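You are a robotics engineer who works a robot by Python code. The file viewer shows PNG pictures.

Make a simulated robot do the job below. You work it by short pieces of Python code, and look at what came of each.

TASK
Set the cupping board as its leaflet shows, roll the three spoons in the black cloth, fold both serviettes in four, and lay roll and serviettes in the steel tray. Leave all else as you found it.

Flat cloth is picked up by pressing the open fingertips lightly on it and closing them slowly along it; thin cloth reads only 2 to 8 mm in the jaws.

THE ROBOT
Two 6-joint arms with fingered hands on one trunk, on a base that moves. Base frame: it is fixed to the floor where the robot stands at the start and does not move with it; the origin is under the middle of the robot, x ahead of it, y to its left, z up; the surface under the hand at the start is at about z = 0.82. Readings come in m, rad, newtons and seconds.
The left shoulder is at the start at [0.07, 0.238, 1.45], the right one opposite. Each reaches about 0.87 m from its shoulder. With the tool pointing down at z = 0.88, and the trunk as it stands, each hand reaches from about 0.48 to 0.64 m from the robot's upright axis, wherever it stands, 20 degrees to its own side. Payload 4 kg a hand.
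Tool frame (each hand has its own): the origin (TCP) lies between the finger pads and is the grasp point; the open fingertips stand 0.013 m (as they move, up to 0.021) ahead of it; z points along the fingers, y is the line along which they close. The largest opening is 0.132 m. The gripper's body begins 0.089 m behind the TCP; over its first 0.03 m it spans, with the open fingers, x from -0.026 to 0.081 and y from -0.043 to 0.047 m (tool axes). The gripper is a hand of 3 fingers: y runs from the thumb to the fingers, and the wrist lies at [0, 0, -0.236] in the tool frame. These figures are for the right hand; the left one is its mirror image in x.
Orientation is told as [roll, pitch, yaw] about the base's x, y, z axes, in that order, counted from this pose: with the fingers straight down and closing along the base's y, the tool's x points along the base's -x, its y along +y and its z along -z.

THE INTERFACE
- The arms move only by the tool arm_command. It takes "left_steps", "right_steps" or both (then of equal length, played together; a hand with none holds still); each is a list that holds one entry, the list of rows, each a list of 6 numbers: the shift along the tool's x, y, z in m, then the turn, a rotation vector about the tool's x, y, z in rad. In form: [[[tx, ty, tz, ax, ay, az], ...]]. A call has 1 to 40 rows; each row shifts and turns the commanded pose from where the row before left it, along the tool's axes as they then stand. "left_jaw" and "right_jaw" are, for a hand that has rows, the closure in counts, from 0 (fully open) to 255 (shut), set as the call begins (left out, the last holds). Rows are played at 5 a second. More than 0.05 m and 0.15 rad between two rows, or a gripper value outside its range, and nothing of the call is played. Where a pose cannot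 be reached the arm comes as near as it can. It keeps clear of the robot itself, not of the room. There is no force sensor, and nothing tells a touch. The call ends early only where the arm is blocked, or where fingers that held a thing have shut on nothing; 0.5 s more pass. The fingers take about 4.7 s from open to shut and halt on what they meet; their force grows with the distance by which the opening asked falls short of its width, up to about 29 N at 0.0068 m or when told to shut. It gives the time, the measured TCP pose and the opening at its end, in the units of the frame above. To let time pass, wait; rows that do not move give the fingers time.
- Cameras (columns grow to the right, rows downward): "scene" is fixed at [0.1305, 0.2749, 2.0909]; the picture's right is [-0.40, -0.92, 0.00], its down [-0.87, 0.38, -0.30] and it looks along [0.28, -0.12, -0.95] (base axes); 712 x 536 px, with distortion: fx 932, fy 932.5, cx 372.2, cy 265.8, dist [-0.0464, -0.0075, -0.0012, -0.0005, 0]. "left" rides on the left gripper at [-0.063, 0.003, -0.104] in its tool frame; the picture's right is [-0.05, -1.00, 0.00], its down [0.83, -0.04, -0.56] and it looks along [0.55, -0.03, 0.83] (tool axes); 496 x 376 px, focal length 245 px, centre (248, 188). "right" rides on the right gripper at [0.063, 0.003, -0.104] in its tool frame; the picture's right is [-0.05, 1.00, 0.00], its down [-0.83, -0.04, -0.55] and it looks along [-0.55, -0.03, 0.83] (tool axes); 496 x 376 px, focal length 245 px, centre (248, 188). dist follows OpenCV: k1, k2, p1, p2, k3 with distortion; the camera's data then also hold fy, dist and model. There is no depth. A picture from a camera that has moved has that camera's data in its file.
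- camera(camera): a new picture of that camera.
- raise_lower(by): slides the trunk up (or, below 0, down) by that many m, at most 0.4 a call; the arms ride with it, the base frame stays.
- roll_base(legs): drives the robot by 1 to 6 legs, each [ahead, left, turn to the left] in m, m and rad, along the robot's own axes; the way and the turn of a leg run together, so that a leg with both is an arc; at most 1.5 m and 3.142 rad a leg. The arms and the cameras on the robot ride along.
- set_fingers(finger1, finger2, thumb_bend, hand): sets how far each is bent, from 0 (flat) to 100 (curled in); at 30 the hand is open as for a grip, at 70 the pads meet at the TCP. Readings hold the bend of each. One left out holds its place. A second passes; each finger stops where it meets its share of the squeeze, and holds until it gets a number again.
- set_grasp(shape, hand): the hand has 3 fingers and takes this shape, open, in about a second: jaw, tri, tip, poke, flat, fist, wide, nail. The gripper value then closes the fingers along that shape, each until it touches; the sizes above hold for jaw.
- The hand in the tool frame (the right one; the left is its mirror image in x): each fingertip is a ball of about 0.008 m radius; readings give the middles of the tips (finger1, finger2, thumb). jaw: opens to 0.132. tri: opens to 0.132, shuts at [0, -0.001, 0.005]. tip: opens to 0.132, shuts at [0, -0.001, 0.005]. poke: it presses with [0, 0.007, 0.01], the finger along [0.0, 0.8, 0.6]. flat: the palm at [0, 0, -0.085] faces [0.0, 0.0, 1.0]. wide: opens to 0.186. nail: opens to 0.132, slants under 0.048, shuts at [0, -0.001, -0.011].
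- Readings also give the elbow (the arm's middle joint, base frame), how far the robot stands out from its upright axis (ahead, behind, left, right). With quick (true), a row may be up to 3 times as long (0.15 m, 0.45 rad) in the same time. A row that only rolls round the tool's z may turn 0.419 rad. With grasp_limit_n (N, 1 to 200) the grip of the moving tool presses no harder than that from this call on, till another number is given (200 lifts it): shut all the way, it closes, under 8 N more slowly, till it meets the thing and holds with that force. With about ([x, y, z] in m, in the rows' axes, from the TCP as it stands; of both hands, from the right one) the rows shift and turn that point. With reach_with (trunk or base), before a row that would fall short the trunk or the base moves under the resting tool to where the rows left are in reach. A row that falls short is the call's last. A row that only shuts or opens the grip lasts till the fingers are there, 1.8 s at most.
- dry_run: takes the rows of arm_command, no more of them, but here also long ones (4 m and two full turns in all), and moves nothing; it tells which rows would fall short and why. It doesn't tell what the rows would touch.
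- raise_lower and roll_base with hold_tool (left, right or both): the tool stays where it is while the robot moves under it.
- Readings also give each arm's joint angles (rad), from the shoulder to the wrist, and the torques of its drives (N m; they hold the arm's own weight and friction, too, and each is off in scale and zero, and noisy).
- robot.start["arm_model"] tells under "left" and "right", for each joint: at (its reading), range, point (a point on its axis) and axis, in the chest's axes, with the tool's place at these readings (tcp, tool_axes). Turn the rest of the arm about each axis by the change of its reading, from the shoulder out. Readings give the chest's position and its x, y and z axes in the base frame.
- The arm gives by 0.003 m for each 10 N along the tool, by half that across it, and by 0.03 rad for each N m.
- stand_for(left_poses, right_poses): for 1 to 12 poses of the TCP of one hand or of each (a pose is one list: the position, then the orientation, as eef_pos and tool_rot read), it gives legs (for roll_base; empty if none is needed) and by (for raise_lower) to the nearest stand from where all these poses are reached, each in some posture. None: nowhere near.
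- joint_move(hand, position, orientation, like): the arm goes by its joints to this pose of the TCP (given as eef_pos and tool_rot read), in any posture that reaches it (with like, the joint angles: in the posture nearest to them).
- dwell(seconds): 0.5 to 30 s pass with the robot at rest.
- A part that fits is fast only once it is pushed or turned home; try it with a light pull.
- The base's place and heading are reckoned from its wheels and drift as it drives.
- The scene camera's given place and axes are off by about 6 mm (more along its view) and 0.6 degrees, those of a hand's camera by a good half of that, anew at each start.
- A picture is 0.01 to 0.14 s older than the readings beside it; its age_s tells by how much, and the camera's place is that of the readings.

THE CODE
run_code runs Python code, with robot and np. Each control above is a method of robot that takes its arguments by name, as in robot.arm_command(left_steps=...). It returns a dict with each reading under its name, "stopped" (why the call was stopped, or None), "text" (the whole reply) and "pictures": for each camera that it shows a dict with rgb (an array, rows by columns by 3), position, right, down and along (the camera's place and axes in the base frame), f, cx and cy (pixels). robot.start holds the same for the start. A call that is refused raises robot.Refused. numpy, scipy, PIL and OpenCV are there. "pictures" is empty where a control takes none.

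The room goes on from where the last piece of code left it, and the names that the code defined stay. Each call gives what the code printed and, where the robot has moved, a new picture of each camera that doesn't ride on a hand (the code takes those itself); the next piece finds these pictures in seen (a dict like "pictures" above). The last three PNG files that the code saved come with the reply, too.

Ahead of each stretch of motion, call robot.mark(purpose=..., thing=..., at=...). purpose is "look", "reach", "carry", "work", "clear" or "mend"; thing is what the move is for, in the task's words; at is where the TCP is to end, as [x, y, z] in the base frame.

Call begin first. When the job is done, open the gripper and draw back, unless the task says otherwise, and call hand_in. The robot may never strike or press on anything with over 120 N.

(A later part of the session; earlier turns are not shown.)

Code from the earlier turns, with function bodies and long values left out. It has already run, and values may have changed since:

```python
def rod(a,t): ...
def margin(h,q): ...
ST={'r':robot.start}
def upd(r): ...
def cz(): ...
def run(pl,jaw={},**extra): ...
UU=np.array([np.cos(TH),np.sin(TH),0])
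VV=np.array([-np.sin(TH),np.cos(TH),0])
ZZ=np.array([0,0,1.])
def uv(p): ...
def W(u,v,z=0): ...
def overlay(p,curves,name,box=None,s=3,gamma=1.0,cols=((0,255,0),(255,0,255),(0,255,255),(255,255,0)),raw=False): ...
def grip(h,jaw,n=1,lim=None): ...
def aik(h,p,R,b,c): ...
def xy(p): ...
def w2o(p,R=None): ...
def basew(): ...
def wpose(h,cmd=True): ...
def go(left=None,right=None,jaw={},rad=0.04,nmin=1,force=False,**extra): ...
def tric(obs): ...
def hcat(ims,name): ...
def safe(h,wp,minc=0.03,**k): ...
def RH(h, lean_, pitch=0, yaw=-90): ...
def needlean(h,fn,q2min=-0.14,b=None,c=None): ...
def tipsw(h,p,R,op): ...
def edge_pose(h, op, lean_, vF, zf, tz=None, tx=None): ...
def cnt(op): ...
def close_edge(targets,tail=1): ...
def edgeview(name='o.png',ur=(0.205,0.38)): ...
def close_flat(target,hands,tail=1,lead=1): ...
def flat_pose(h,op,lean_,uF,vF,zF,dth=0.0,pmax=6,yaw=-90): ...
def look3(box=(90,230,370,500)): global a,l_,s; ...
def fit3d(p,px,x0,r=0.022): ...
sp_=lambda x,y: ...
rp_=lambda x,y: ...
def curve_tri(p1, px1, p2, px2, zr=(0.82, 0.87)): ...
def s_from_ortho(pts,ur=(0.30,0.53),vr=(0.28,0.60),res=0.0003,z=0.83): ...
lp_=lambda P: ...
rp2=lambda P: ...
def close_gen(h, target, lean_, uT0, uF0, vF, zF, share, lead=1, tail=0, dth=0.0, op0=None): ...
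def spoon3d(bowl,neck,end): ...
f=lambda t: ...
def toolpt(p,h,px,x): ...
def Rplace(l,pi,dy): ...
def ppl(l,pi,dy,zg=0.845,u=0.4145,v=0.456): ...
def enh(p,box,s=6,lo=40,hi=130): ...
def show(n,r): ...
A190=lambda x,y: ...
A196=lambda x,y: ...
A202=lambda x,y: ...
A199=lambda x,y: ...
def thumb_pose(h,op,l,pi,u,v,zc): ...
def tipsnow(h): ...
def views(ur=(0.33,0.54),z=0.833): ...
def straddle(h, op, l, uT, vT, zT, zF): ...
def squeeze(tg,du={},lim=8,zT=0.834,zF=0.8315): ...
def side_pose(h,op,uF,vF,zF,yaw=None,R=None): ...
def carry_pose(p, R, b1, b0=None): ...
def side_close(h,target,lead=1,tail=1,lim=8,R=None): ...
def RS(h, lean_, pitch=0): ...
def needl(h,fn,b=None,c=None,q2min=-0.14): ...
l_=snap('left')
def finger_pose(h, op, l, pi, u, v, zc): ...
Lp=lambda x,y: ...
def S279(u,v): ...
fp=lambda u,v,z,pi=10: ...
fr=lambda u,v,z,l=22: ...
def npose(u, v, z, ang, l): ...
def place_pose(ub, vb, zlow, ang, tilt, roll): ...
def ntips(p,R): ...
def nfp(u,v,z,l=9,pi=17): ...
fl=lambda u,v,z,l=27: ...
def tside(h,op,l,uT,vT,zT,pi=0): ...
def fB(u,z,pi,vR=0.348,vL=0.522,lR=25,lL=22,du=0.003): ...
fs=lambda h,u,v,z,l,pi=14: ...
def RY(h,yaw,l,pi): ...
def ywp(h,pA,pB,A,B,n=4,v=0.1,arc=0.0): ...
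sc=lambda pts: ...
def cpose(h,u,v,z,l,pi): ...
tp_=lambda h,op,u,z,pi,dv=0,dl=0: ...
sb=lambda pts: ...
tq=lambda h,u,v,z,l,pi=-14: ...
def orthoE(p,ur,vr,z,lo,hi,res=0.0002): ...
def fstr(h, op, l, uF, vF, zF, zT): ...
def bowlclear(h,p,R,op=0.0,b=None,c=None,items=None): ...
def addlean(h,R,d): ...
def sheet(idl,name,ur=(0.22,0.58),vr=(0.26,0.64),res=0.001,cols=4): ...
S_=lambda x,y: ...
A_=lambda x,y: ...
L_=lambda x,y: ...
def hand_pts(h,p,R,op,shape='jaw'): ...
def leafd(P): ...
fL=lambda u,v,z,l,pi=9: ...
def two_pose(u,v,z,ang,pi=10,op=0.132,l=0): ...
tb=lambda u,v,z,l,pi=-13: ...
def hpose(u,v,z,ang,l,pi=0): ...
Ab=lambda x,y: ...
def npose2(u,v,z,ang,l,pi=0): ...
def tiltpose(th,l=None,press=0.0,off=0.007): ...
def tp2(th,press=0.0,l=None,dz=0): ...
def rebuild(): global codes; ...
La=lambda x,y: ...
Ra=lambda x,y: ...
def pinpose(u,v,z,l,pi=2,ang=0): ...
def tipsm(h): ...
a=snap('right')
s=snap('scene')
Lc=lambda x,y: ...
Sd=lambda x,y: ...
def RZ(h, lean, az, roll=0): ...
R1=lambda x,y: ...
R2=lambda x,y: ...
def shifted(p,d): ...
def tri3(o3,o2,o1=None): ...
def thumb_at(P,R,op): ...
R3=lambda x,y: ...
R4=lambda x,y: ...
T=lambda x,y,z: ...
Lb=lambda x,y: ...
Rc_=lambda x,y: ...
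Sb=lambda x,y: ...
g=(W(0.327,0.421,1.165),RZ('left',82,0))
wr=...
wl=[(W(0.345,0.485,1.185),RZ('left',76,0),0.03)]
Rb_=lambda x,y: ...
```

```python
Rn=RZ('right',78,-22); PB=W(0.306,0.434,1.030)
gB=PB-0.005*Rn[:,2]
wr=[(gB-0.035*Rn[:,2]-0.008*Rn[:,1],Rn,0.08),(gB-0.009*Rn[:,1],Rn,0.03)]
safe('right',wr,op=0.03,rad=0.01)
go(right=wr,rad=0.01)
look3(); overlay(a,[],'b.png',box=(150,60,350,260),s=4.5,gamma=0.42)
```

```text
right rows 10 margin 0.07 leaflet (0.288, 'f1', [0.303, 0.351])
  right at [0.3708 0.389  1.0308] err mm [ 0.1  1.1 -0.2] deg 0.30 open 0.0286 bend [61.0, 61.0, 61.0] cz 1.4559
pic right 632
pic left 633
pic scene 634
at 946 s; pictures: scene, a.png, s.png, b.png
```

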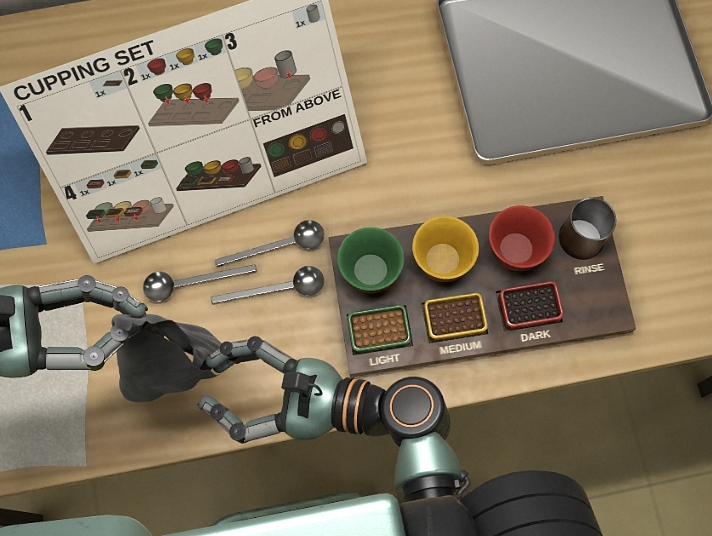

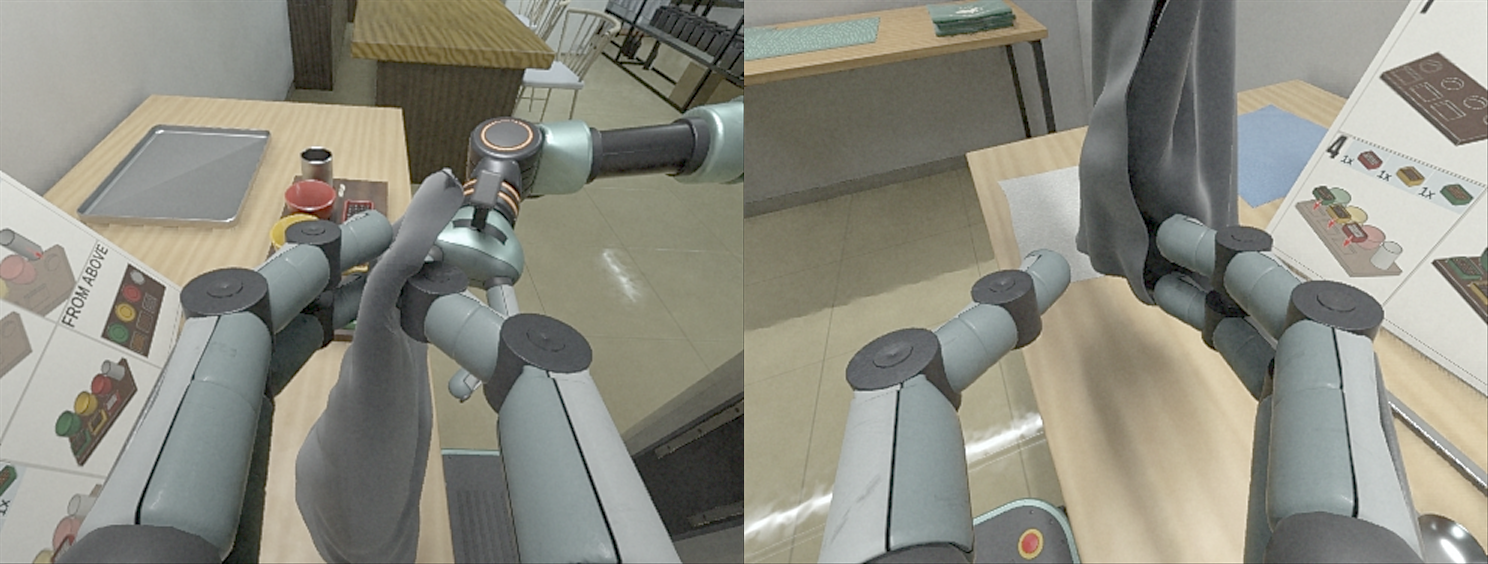

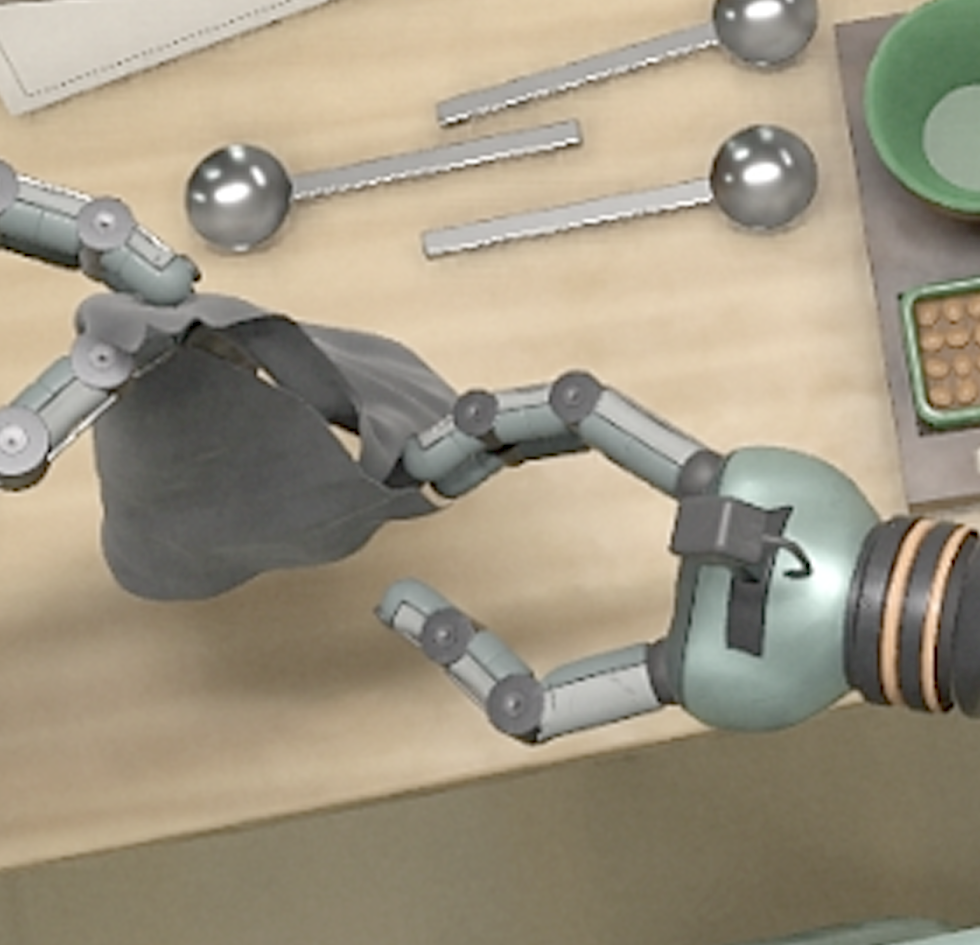

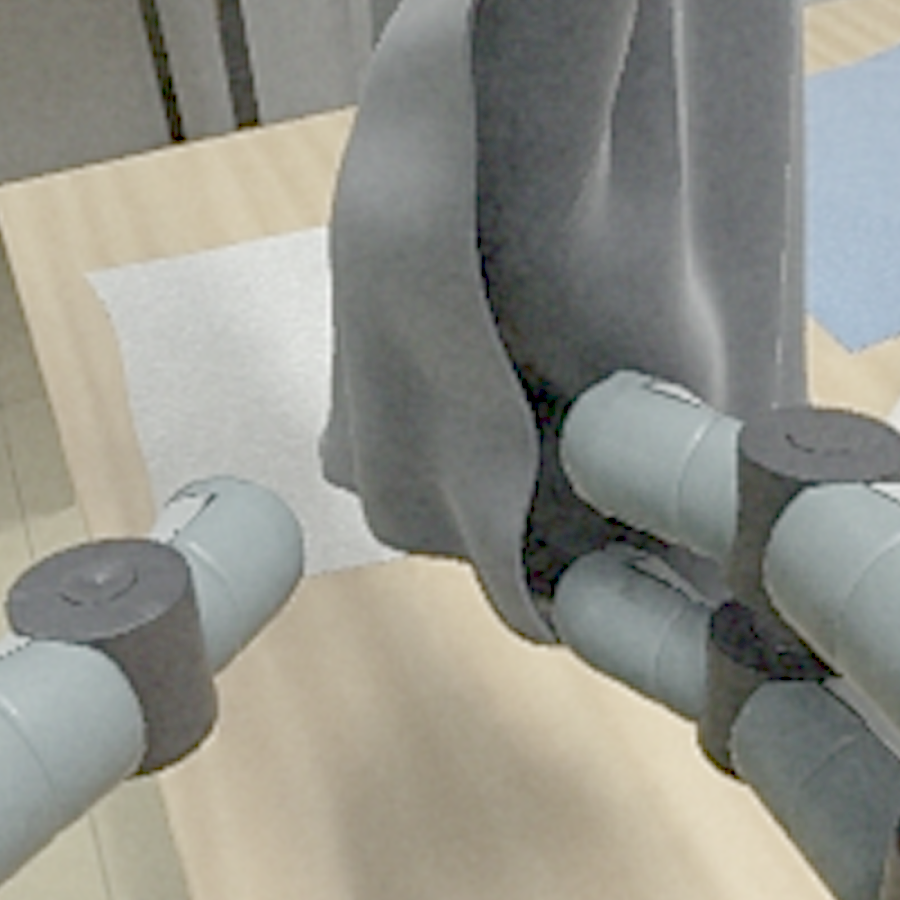

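```python
R4=lambda x,y:(a,150+x/4.5,60+y/4.5); pw,Rw=wpose('right',False)
overlay(s,[],'c.png',box=(185,340,245,420),s=12,gamma=0.45)
for nm,o in dict(BR=[R4(555,641),Sb(448,503)],bump=[R4(535,430),Sb(405,488)],bot=[R4(468,560),Sb(395,520)]).items():
    t=tric(o); show(nm,t); print((Rw.T@(t[0]-pw)).round(4))
```

```text
BR [0.3097 0.4293] 1.016 [0.0002 0.0002]
[-0.0143  0.0148  0.0039]
bump [0.3115 0.4392] 1.0414 [0.0001 0.0001]
[0.0126 0.0127 0.0083]
bot [0.3067 0.4477] 1.015 [0.0006 0.0006]
[-0.0119  0.0051  0.0198]
at 946 s; pictures: c.png
```

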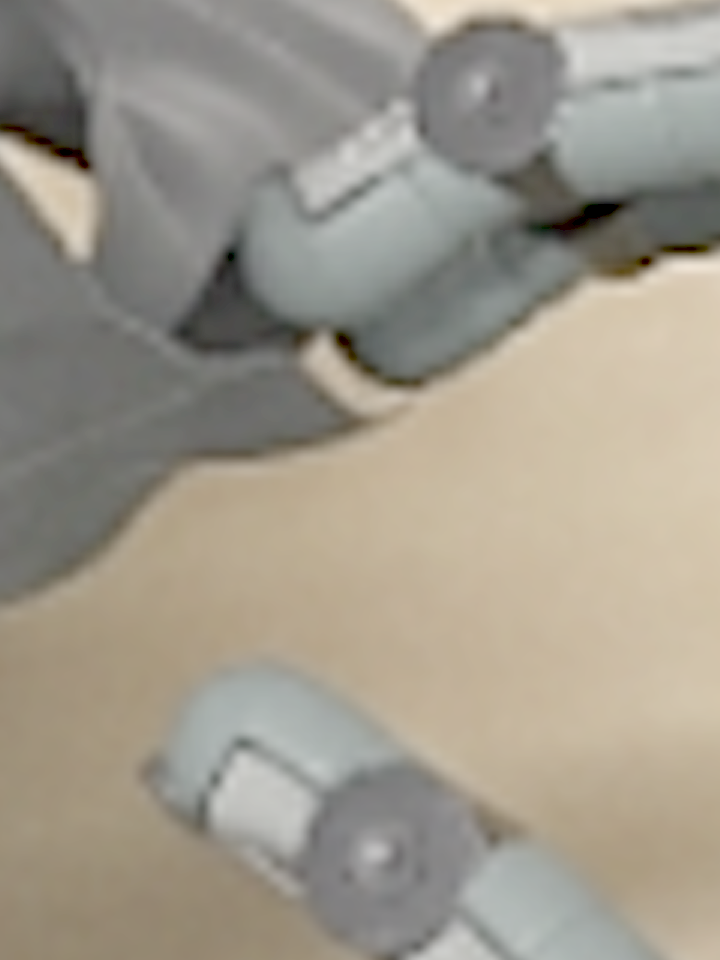

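```python
pc,Rc=wpose('right'); Fm=pc+Rc@np.array([0,0.0225,0.005]); print(uv(Fm),Fm[2])
def fing_at(P,R,op): return P-R@np.array([0,op/2+0.008,0.005]),R
Rn=RZ('right',82,-42); Fm2=Fm-0.003*UU-0.012*VV-0.002*ZZ
g=fing_at(Fm2,Rn,0.029); q=aik('right',*g,basew(),cz()); print(q.round(2),margin('right',q).round(2))
pl_,Rl_=wpose('left')
go(right=[(*g,0.03)],left=[(pl_-0.030*VV,Rl_,0.02)])
look3(); overlay(a,[],'b.png',box=(150,60,350,260),s=4.5,gamma=0.42); overlay(s,[],'c.png',box=(190,340,250,420),s=12,gamma=0.45)
```

```text
[0.3185 0.4289] 1.0299999999999996
[-0.74 -0.26  0.    1.93  1.48 -0.93 -0.37] [ 0.42 -0.08  0.58  1.38  1.07  2.63]
left rows 8 err 0.0001 margins [1.06 0.25 0.42 1.33 0.37 2.57] min elbow z 1.136 jump 0.04 q [-0.09  0.08  0.    2.09  1.42 -1.63  0.44]
right rows 8 err 0.0322 margins [0.42 0.   0.57 1.38 0.82 2.63] min elbow z 1.169 jump 0.05 q [-0.74 -0.18  0.    1.93  1.48 -0.93 -0.37]
right hand would fall short: row 4, 5, 6 (row 4: the arm would meet the robot's body; short by 0.001 m and 0.07 rad; no clear posture reaches the last pose from here; it does with the base 0.071 m ahead and 0.071 to the left; it does with the tool turned by [0.035, 0.017, 0.262] rad about the base axes; with reach_with the robot looks for a place from which the rows are in reach)
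left fingertips at the last pose, as now bent (base frame): [[0.425, 0.394, 1.195], [0.428, 0.4, 1.171], [0.417, 0.4, 1.183]]
right fingertips at the last pose, as now bent (base frame): [[0.389, 0.371, 1.039], [0.387, 0.369, 1.015], [0.358, 0.406, 1.027]]
Traceback (most recent call last):
  File "code451", line 6, in <module>
    go(right=[(*g,0.03)],left=[(pl_-0.030*VV,Rl_,0.02)])
    ~~^^^^^^^^^^^^^^^^^^^^^^^^^^^^^^^^^^^^^^^^^^^^^^^^^^
  File "code16", line 29, in go
    check(pl); print(r['text']); raise RuntimeError('not in reach')
                                 ^^^^^^^^^^^^^^^^^^^^^^^^^^^^^^^^^^
RuntimeError: not in reach
at 946 s; pictures: scene
```

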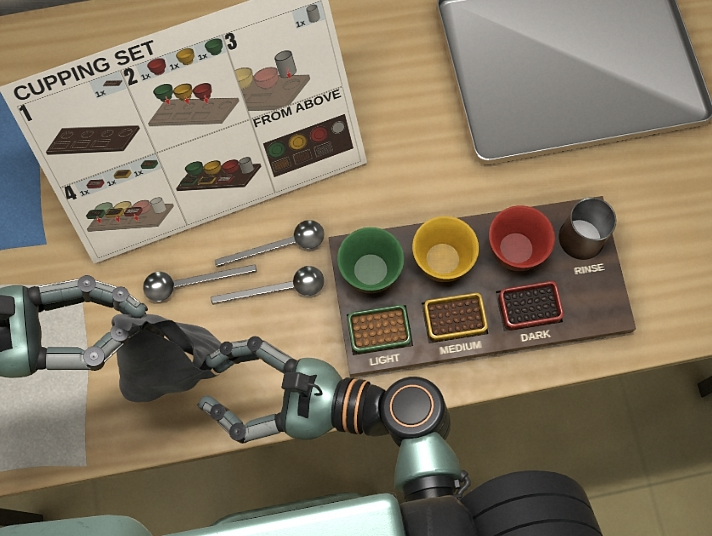

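```python
Rn=RZ('right',82,-30); Fm2=Fm-0.002*UU-0.016*VV-0.002*ZZ
g=fing_at(Fm2,Rn,0.029); q=aik('right',*g,basew(),cz()); print(q.round(2),margin('right',q).round(2))
C_=W(0.312,0.435); Rr=rod(ZZ,np.radians(13)); pl2=C_+Rr@(pl_-C_)-0.034*VV; Rl2=Rr@RZ('left',79,0); print(uv(pl2),pl2[2],margin('left',aik('left',pl2,Rl2,basew(),cz())).round(2))
go(right=[(*g,0.012)],left=[(pl2,Rl2,0.025)])
r=upd(robot.dwell(seconds=0.5))
look3(); overlay(a,[],'b.png',box=(150,60,350,260),s=4.5,gamma=0.42); overlay(s,[],'c.png',box=(195,340,255,420),s=12,gamma=0.45)
```

```text
[-0.62 -0.09  0.    1.9   1.49 -1.07 -0.25] [0.53 0.08 0.61 1.37 0.94 2.75]
[0.3329 0.4571] 1.1849999999999996 [0.84 0.27 0.26 1.48 0.63 2.58]
  left at [0.4107 0.408  1.1842] err mm [-0.6  2.2 -0.8] deg 0.15 open 0.0 bend [71.0, 71.0, 70.0] cz 1.4559
  right at [0.3671 0.3762 1.0279] err mm [-0.3  0.9 -0.8] deg 0.53 open 0.0286 bend [61.0, 61.0, 61.0] cz 1.4559
pic right 635
pic left 636
pic scene 637
at 949 s; pictures: scene, s.png, b.png, c.png
```

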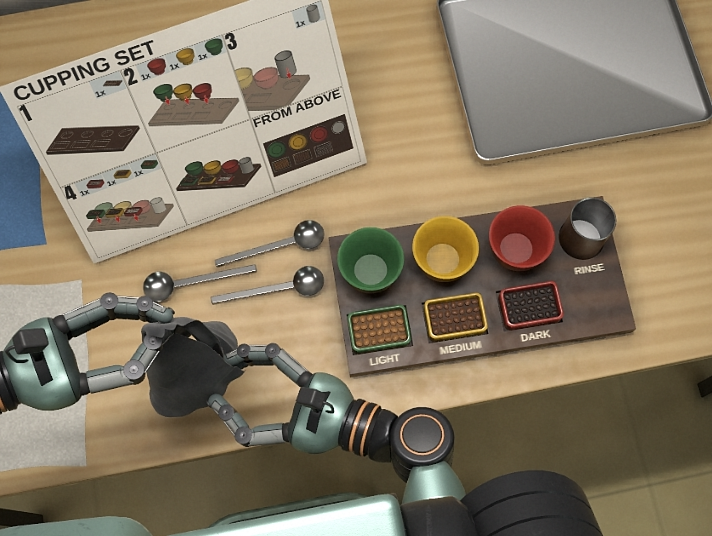

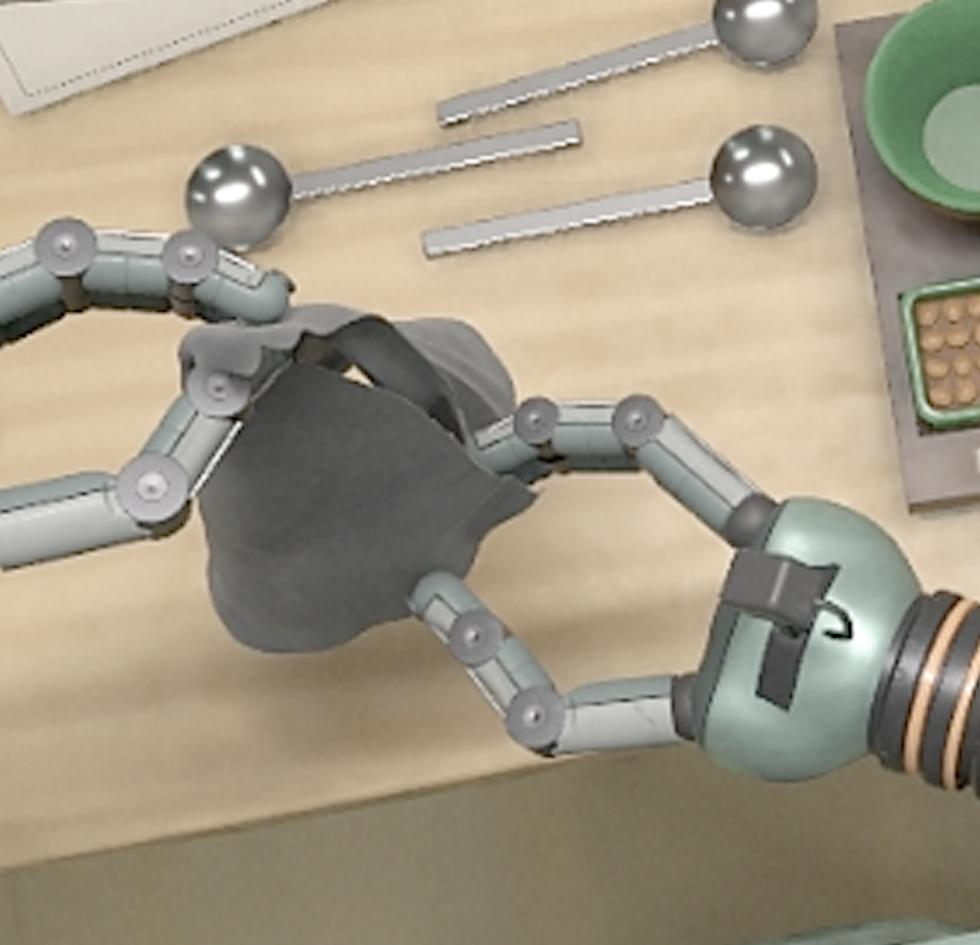

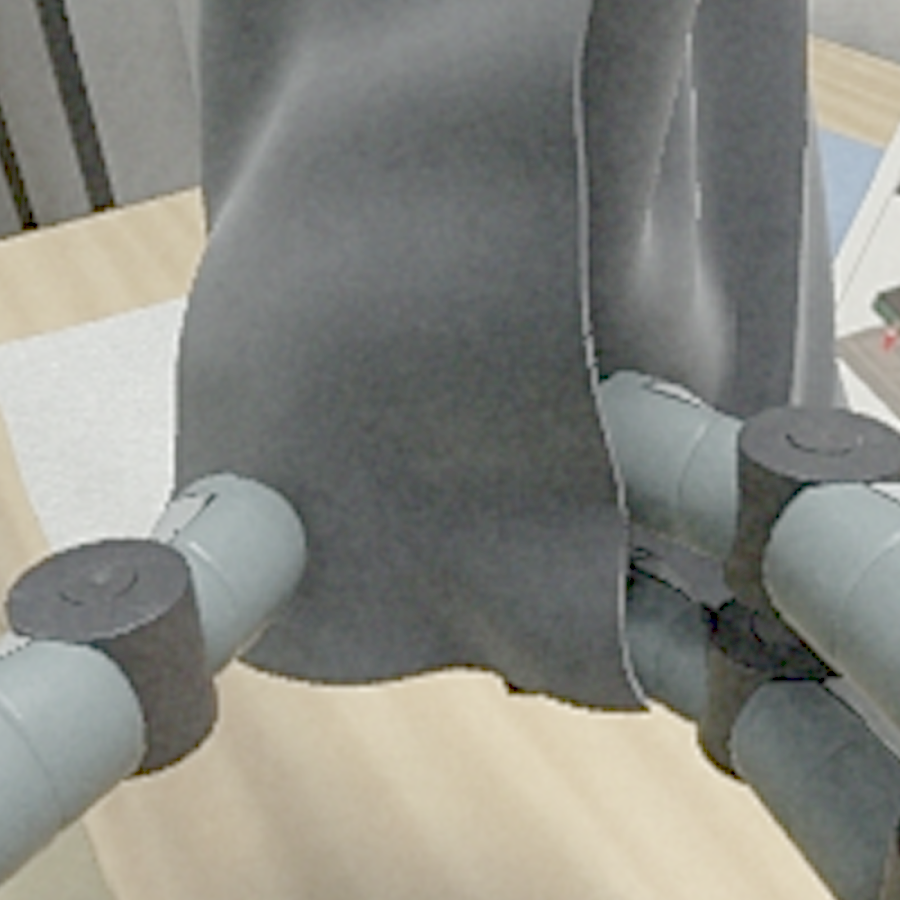

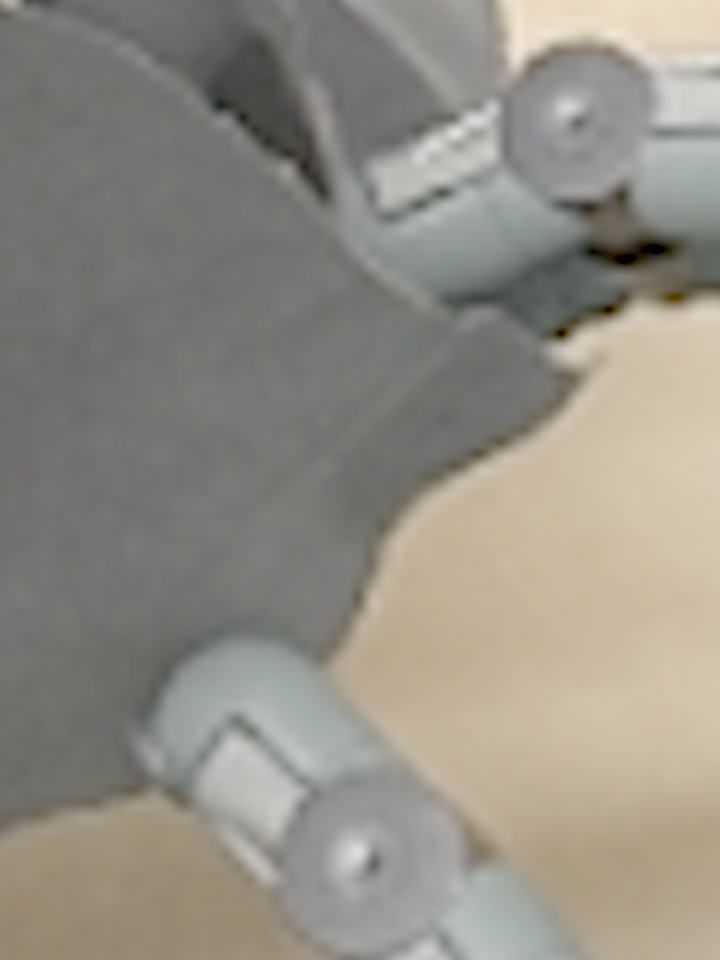

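```python
pl={'right':[w2o(*fing_at(Fm2,Rn,max(-0.004,0.029-0.0056*(k+0.5)))) for k in range(1,9)]}
run(pl,{'right':255},grasp_limit_n=8)
print(ST['r']['right_fingertips'])
look3(); overlay(a,[],'b.png',box=(150,60,350,260),s=4.5,gamma=0.42)
```

```text
right at [0.3794 0.3655 1.0287] err mm [-0.7  0.7  0. ] deg 0.44 open 0.0 bend [70.0, 71.0, 70.0] cz 1.4559
[[0.0108, 0.0058, 0.0062], [-0.0118, 0.0043, 0.0072], [-0.0004, -0.0061, 0.0065]]
pic right 638
pic left 639
pic scene 640
at 953 s; pictures: scene, a.png, s.png, b.png
```

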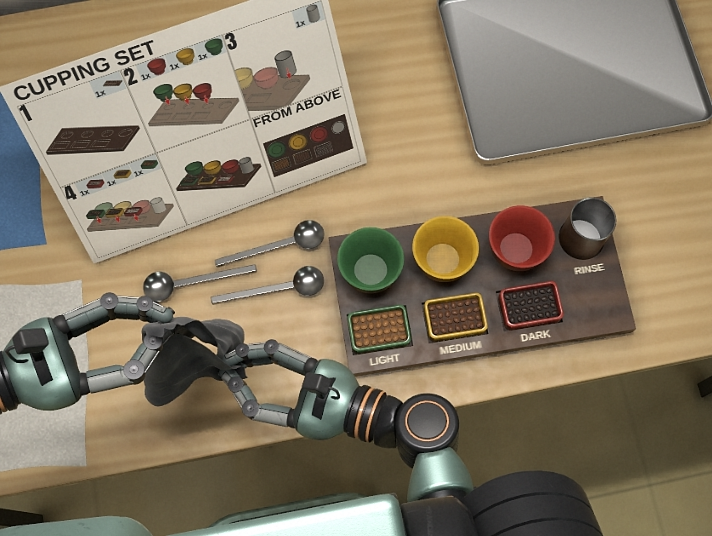

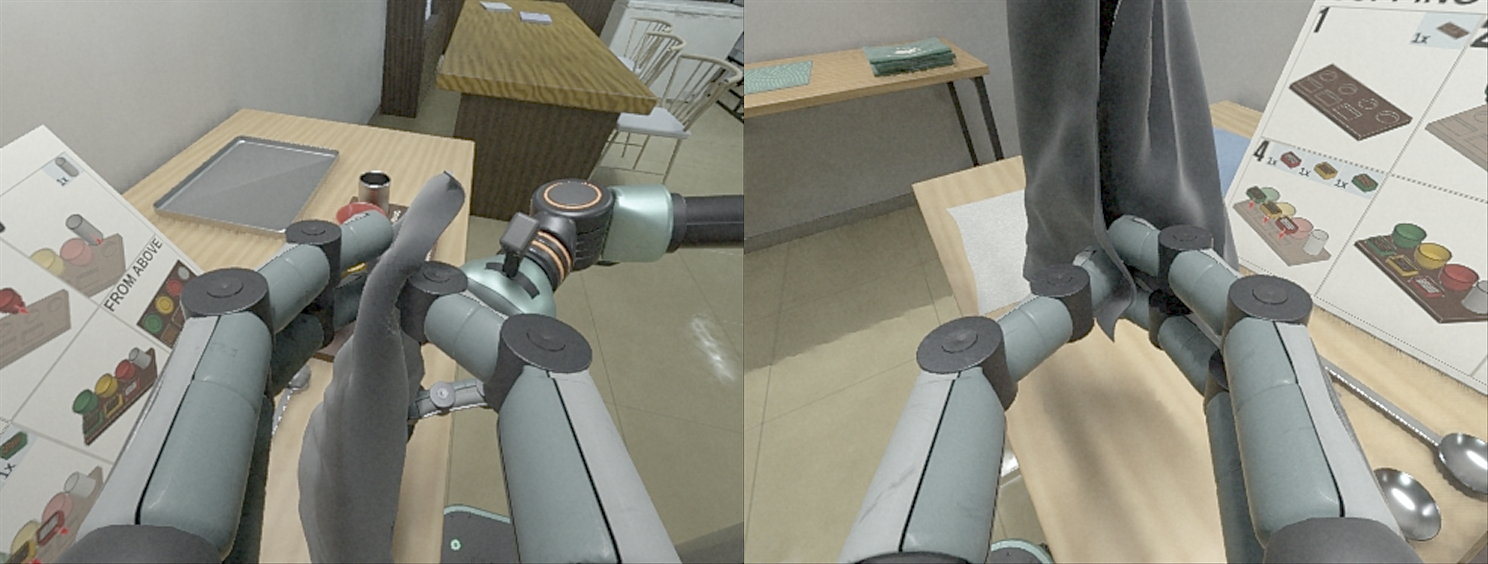

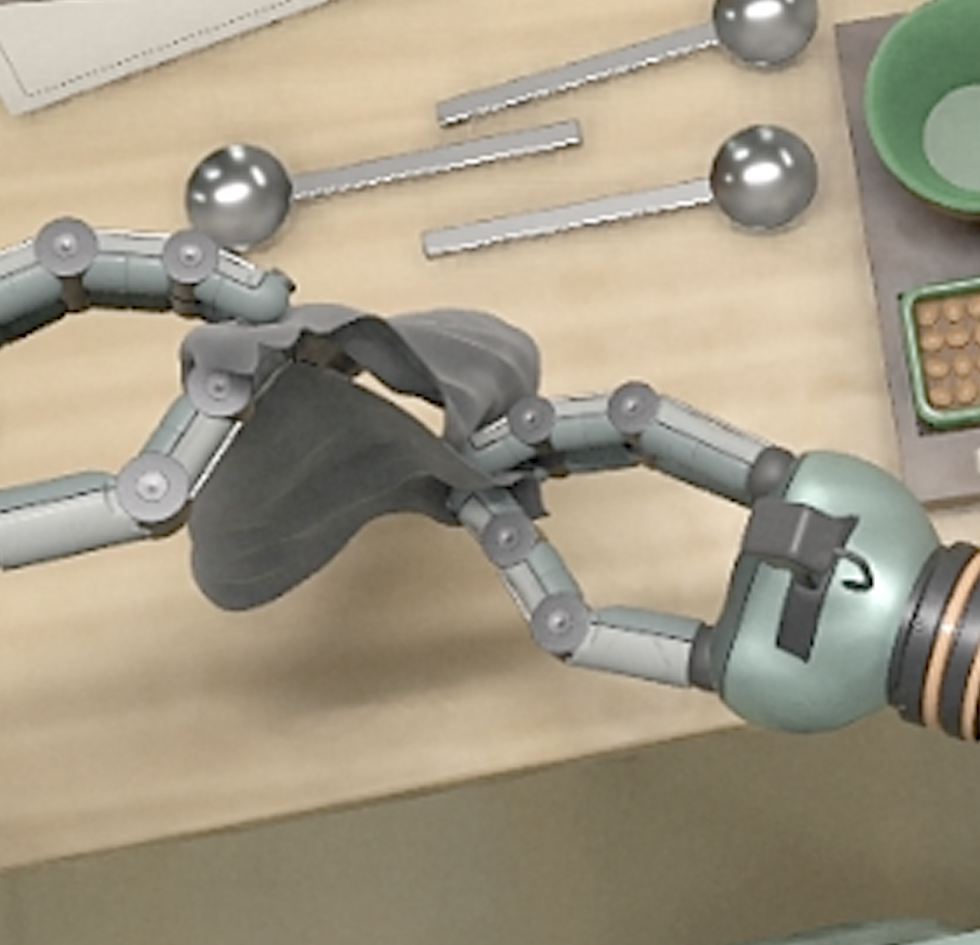

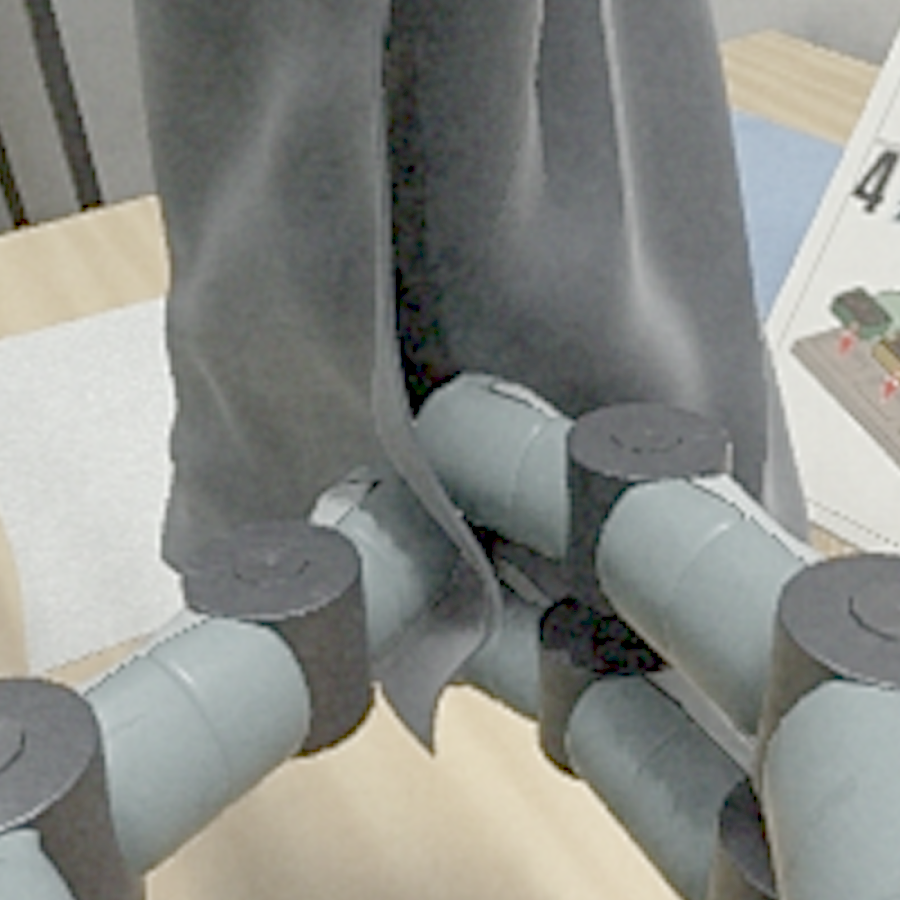

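```python
wr=[(W(0.30,0.365,1.05),RZ('right',68,-15),0.05),(W(0.29,0.34,1.10),RH('right',48,0),0.05)]
wl=[(W(0.31,0.49,1.15),RH('left',62,0,-65),0.05),(W(0.29,0.518,1.10),RH('left',46,0,-30),0.05)]
safe('right',wr,op=0.0); safe('left',wl,op=0.0)
robot.mark(purpose='work',thing='black cloth (spread it)',at=[float(x) for x in w2o(wr[-1][0])])
go(left=wl,right=wr)
r=upd(robot.dwell(seconds=0.6))
look3()
```

```text
right rows 12 margin 0.15 leaflet (0.301, 'f1', [0.308, 0.406])
left rows 13 margin 0.18 leaflet (0.291, 'f1', [0.304, 0.499])
  left at [0.3781 0.4733 1.0995] err mm [-0.8  0.5 -0.5] deg 0.17 open 0.0 bend [71.0, 71.0, 70.0] cz 1.4559
  right at [0.3498 0.2978 1.0998] err mm [-0.   0.6 -0.2] deg 0.30 open 0.0 bend [70.0, 71.0, 70.0] cz 1.4559
pic right 641
pic left 642
pic scene 643
at 958 s; pictures: scene, a.png, s.png
```

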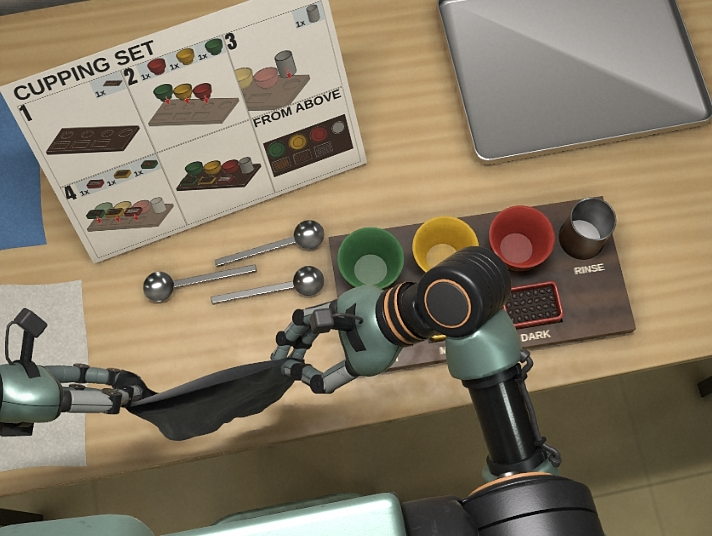

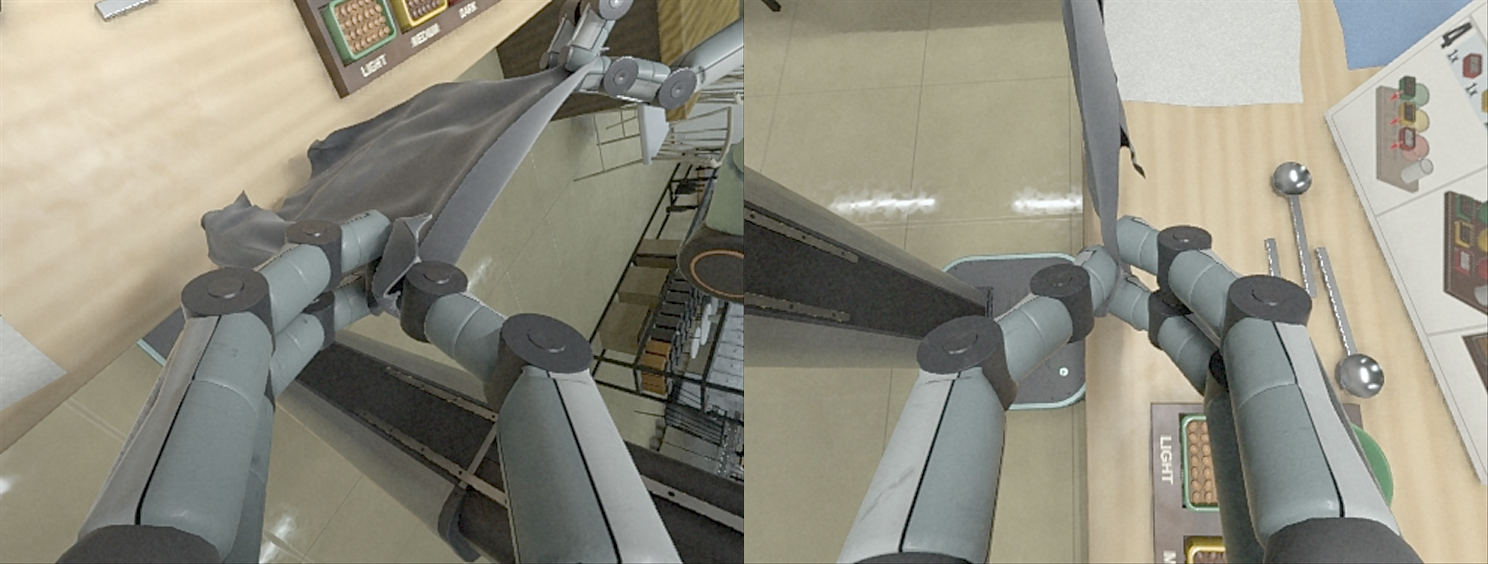

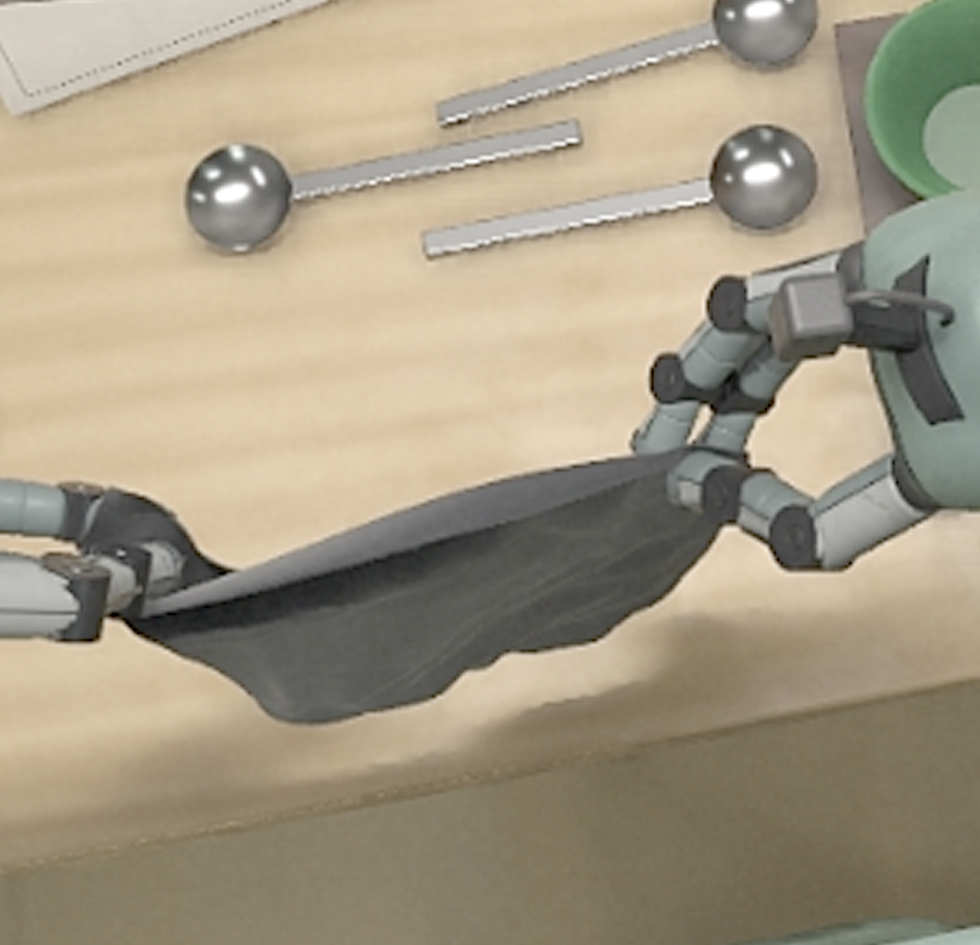

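```python
overlay(l_,[],'b.png',box=(120,30,400,220),s=5,gamma=0.42); hcat([overlay(a,[],None,box=(195,0,285,220),s=4.2,gamma=0.42),overlay(s,[],None,box=(100,355,200,445),s=10,gamma=0.42)],'c.png')
show('AL',tric([La(243,191),Ra(1144,178)])); print(tipsm('left'),tipsm('right'))
```

```text
AL [0.3123 0.4771] 0.9259 [0.0016 0.0016]
[(0.3006, 0.5128, 1.0968), (0.2819, 0.5228, 1.0864), (0.287, 0.512, 1.0988)] [(0.2956, 0.3526, 1.1037), (0.2942, 0.3381, 1.0863), (0.2853, 0.3445, 1.0957)]
at 958 s; pictures: b.png, c.png
```

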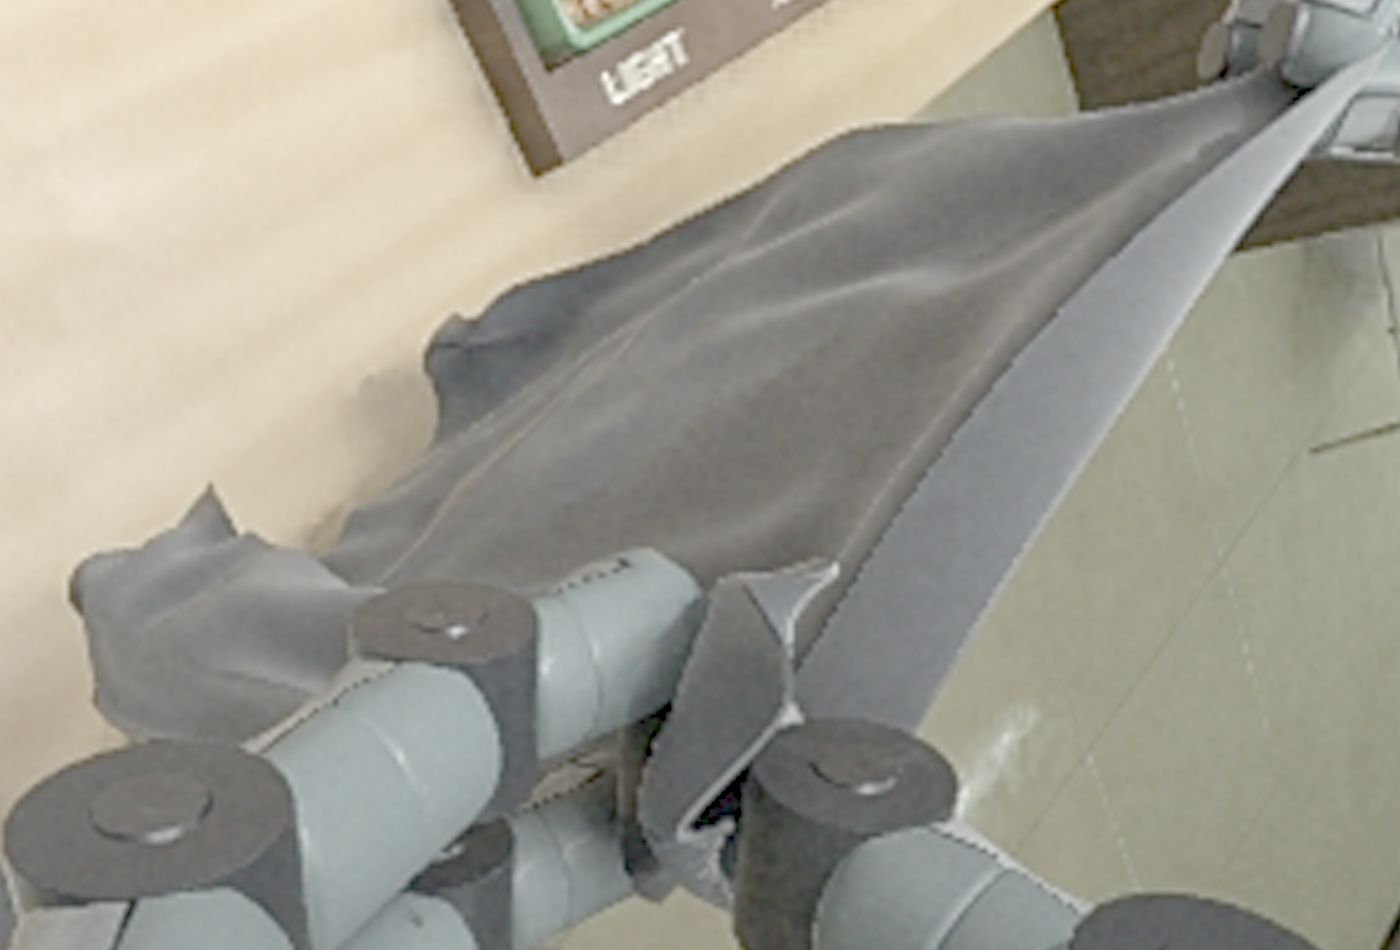

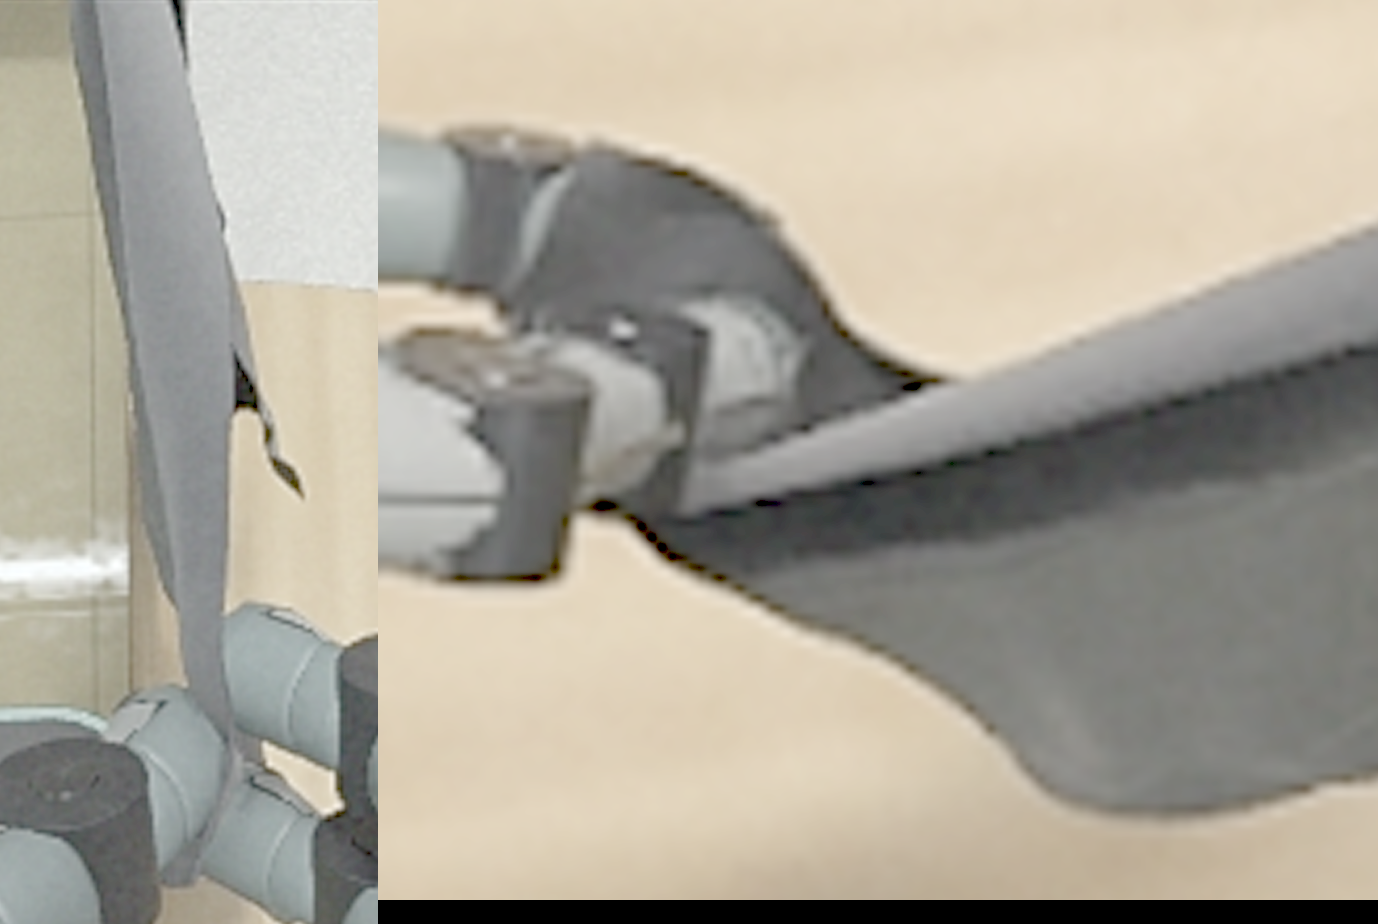

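```python
VR,VL=0.336,0.512
for u_,z_ in ((0.43,1.065),(0.40,1.01),(0.32,0.92),(0.215,0.84)):
    print(u_,z_,[needl('right',lambda l:(W(u_,VR,z_),RH('right',l,pi))) for pi in (0,-20)],[needl('left',lambda l:(W(u_,VL,z_),RH('left',l,pi,0))) for pi in (0,-20)])
```

```text
0.43 1.065 [32.0, 29.5] [32.0, 33.5]
0.4 1.01 [27.0, 29.0] [31.0, 33.0]
0.32 0.92 [27.0, 28.0] [31.0, 32.0]
0.215 0.84 [26.0, 26.5] [30.0, 30.5]
at 958 s; pictures: none, as the robot has not moved
```

```python
VR,VL=0.344,0.521
wr=[(W(0.425,VR,1.068),RH('right',34,-8),0.07)]; wl=[(W(0.425,VL,1.068),RH('left',32,-8,5),0.07)]
safe('right',wr,op=0.0); safe('left',wl,op=0.0)
robot.mark(purpose='carry',thing='black cloth (lay it flat)',at=[float(x) for x in w2o(W(0.215,VR,0.84))])
go(left=wl,right=wr)
r=upd(robot.dwell(seconds=0.6))
look3()
```

```text
right rows 11 margin 0.10 leaflet (0.218, 'f1', [0.425, 0.344])
left rows 11 margin 0.07 leaflet (0.201, 'cam', [0.425, 0.521])
  left at [0.5124 0.4553 1.0665] err mm [-0.2  1.6 -1.5] deg 0.29 open 0.0 bend [71.0, 71.0, 70.0] cz 1.4559
  right at [0.4841 0.2798 1.068 ] err mm [0.5 0.7 0. ] deg 0.33 open 0.0 bend [70.0, 71.0, 70.0] cz 1.4559
pic right 644
pic left 645
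pic scene 646
at 964 s; pictures: scene, a.png, s.png
```

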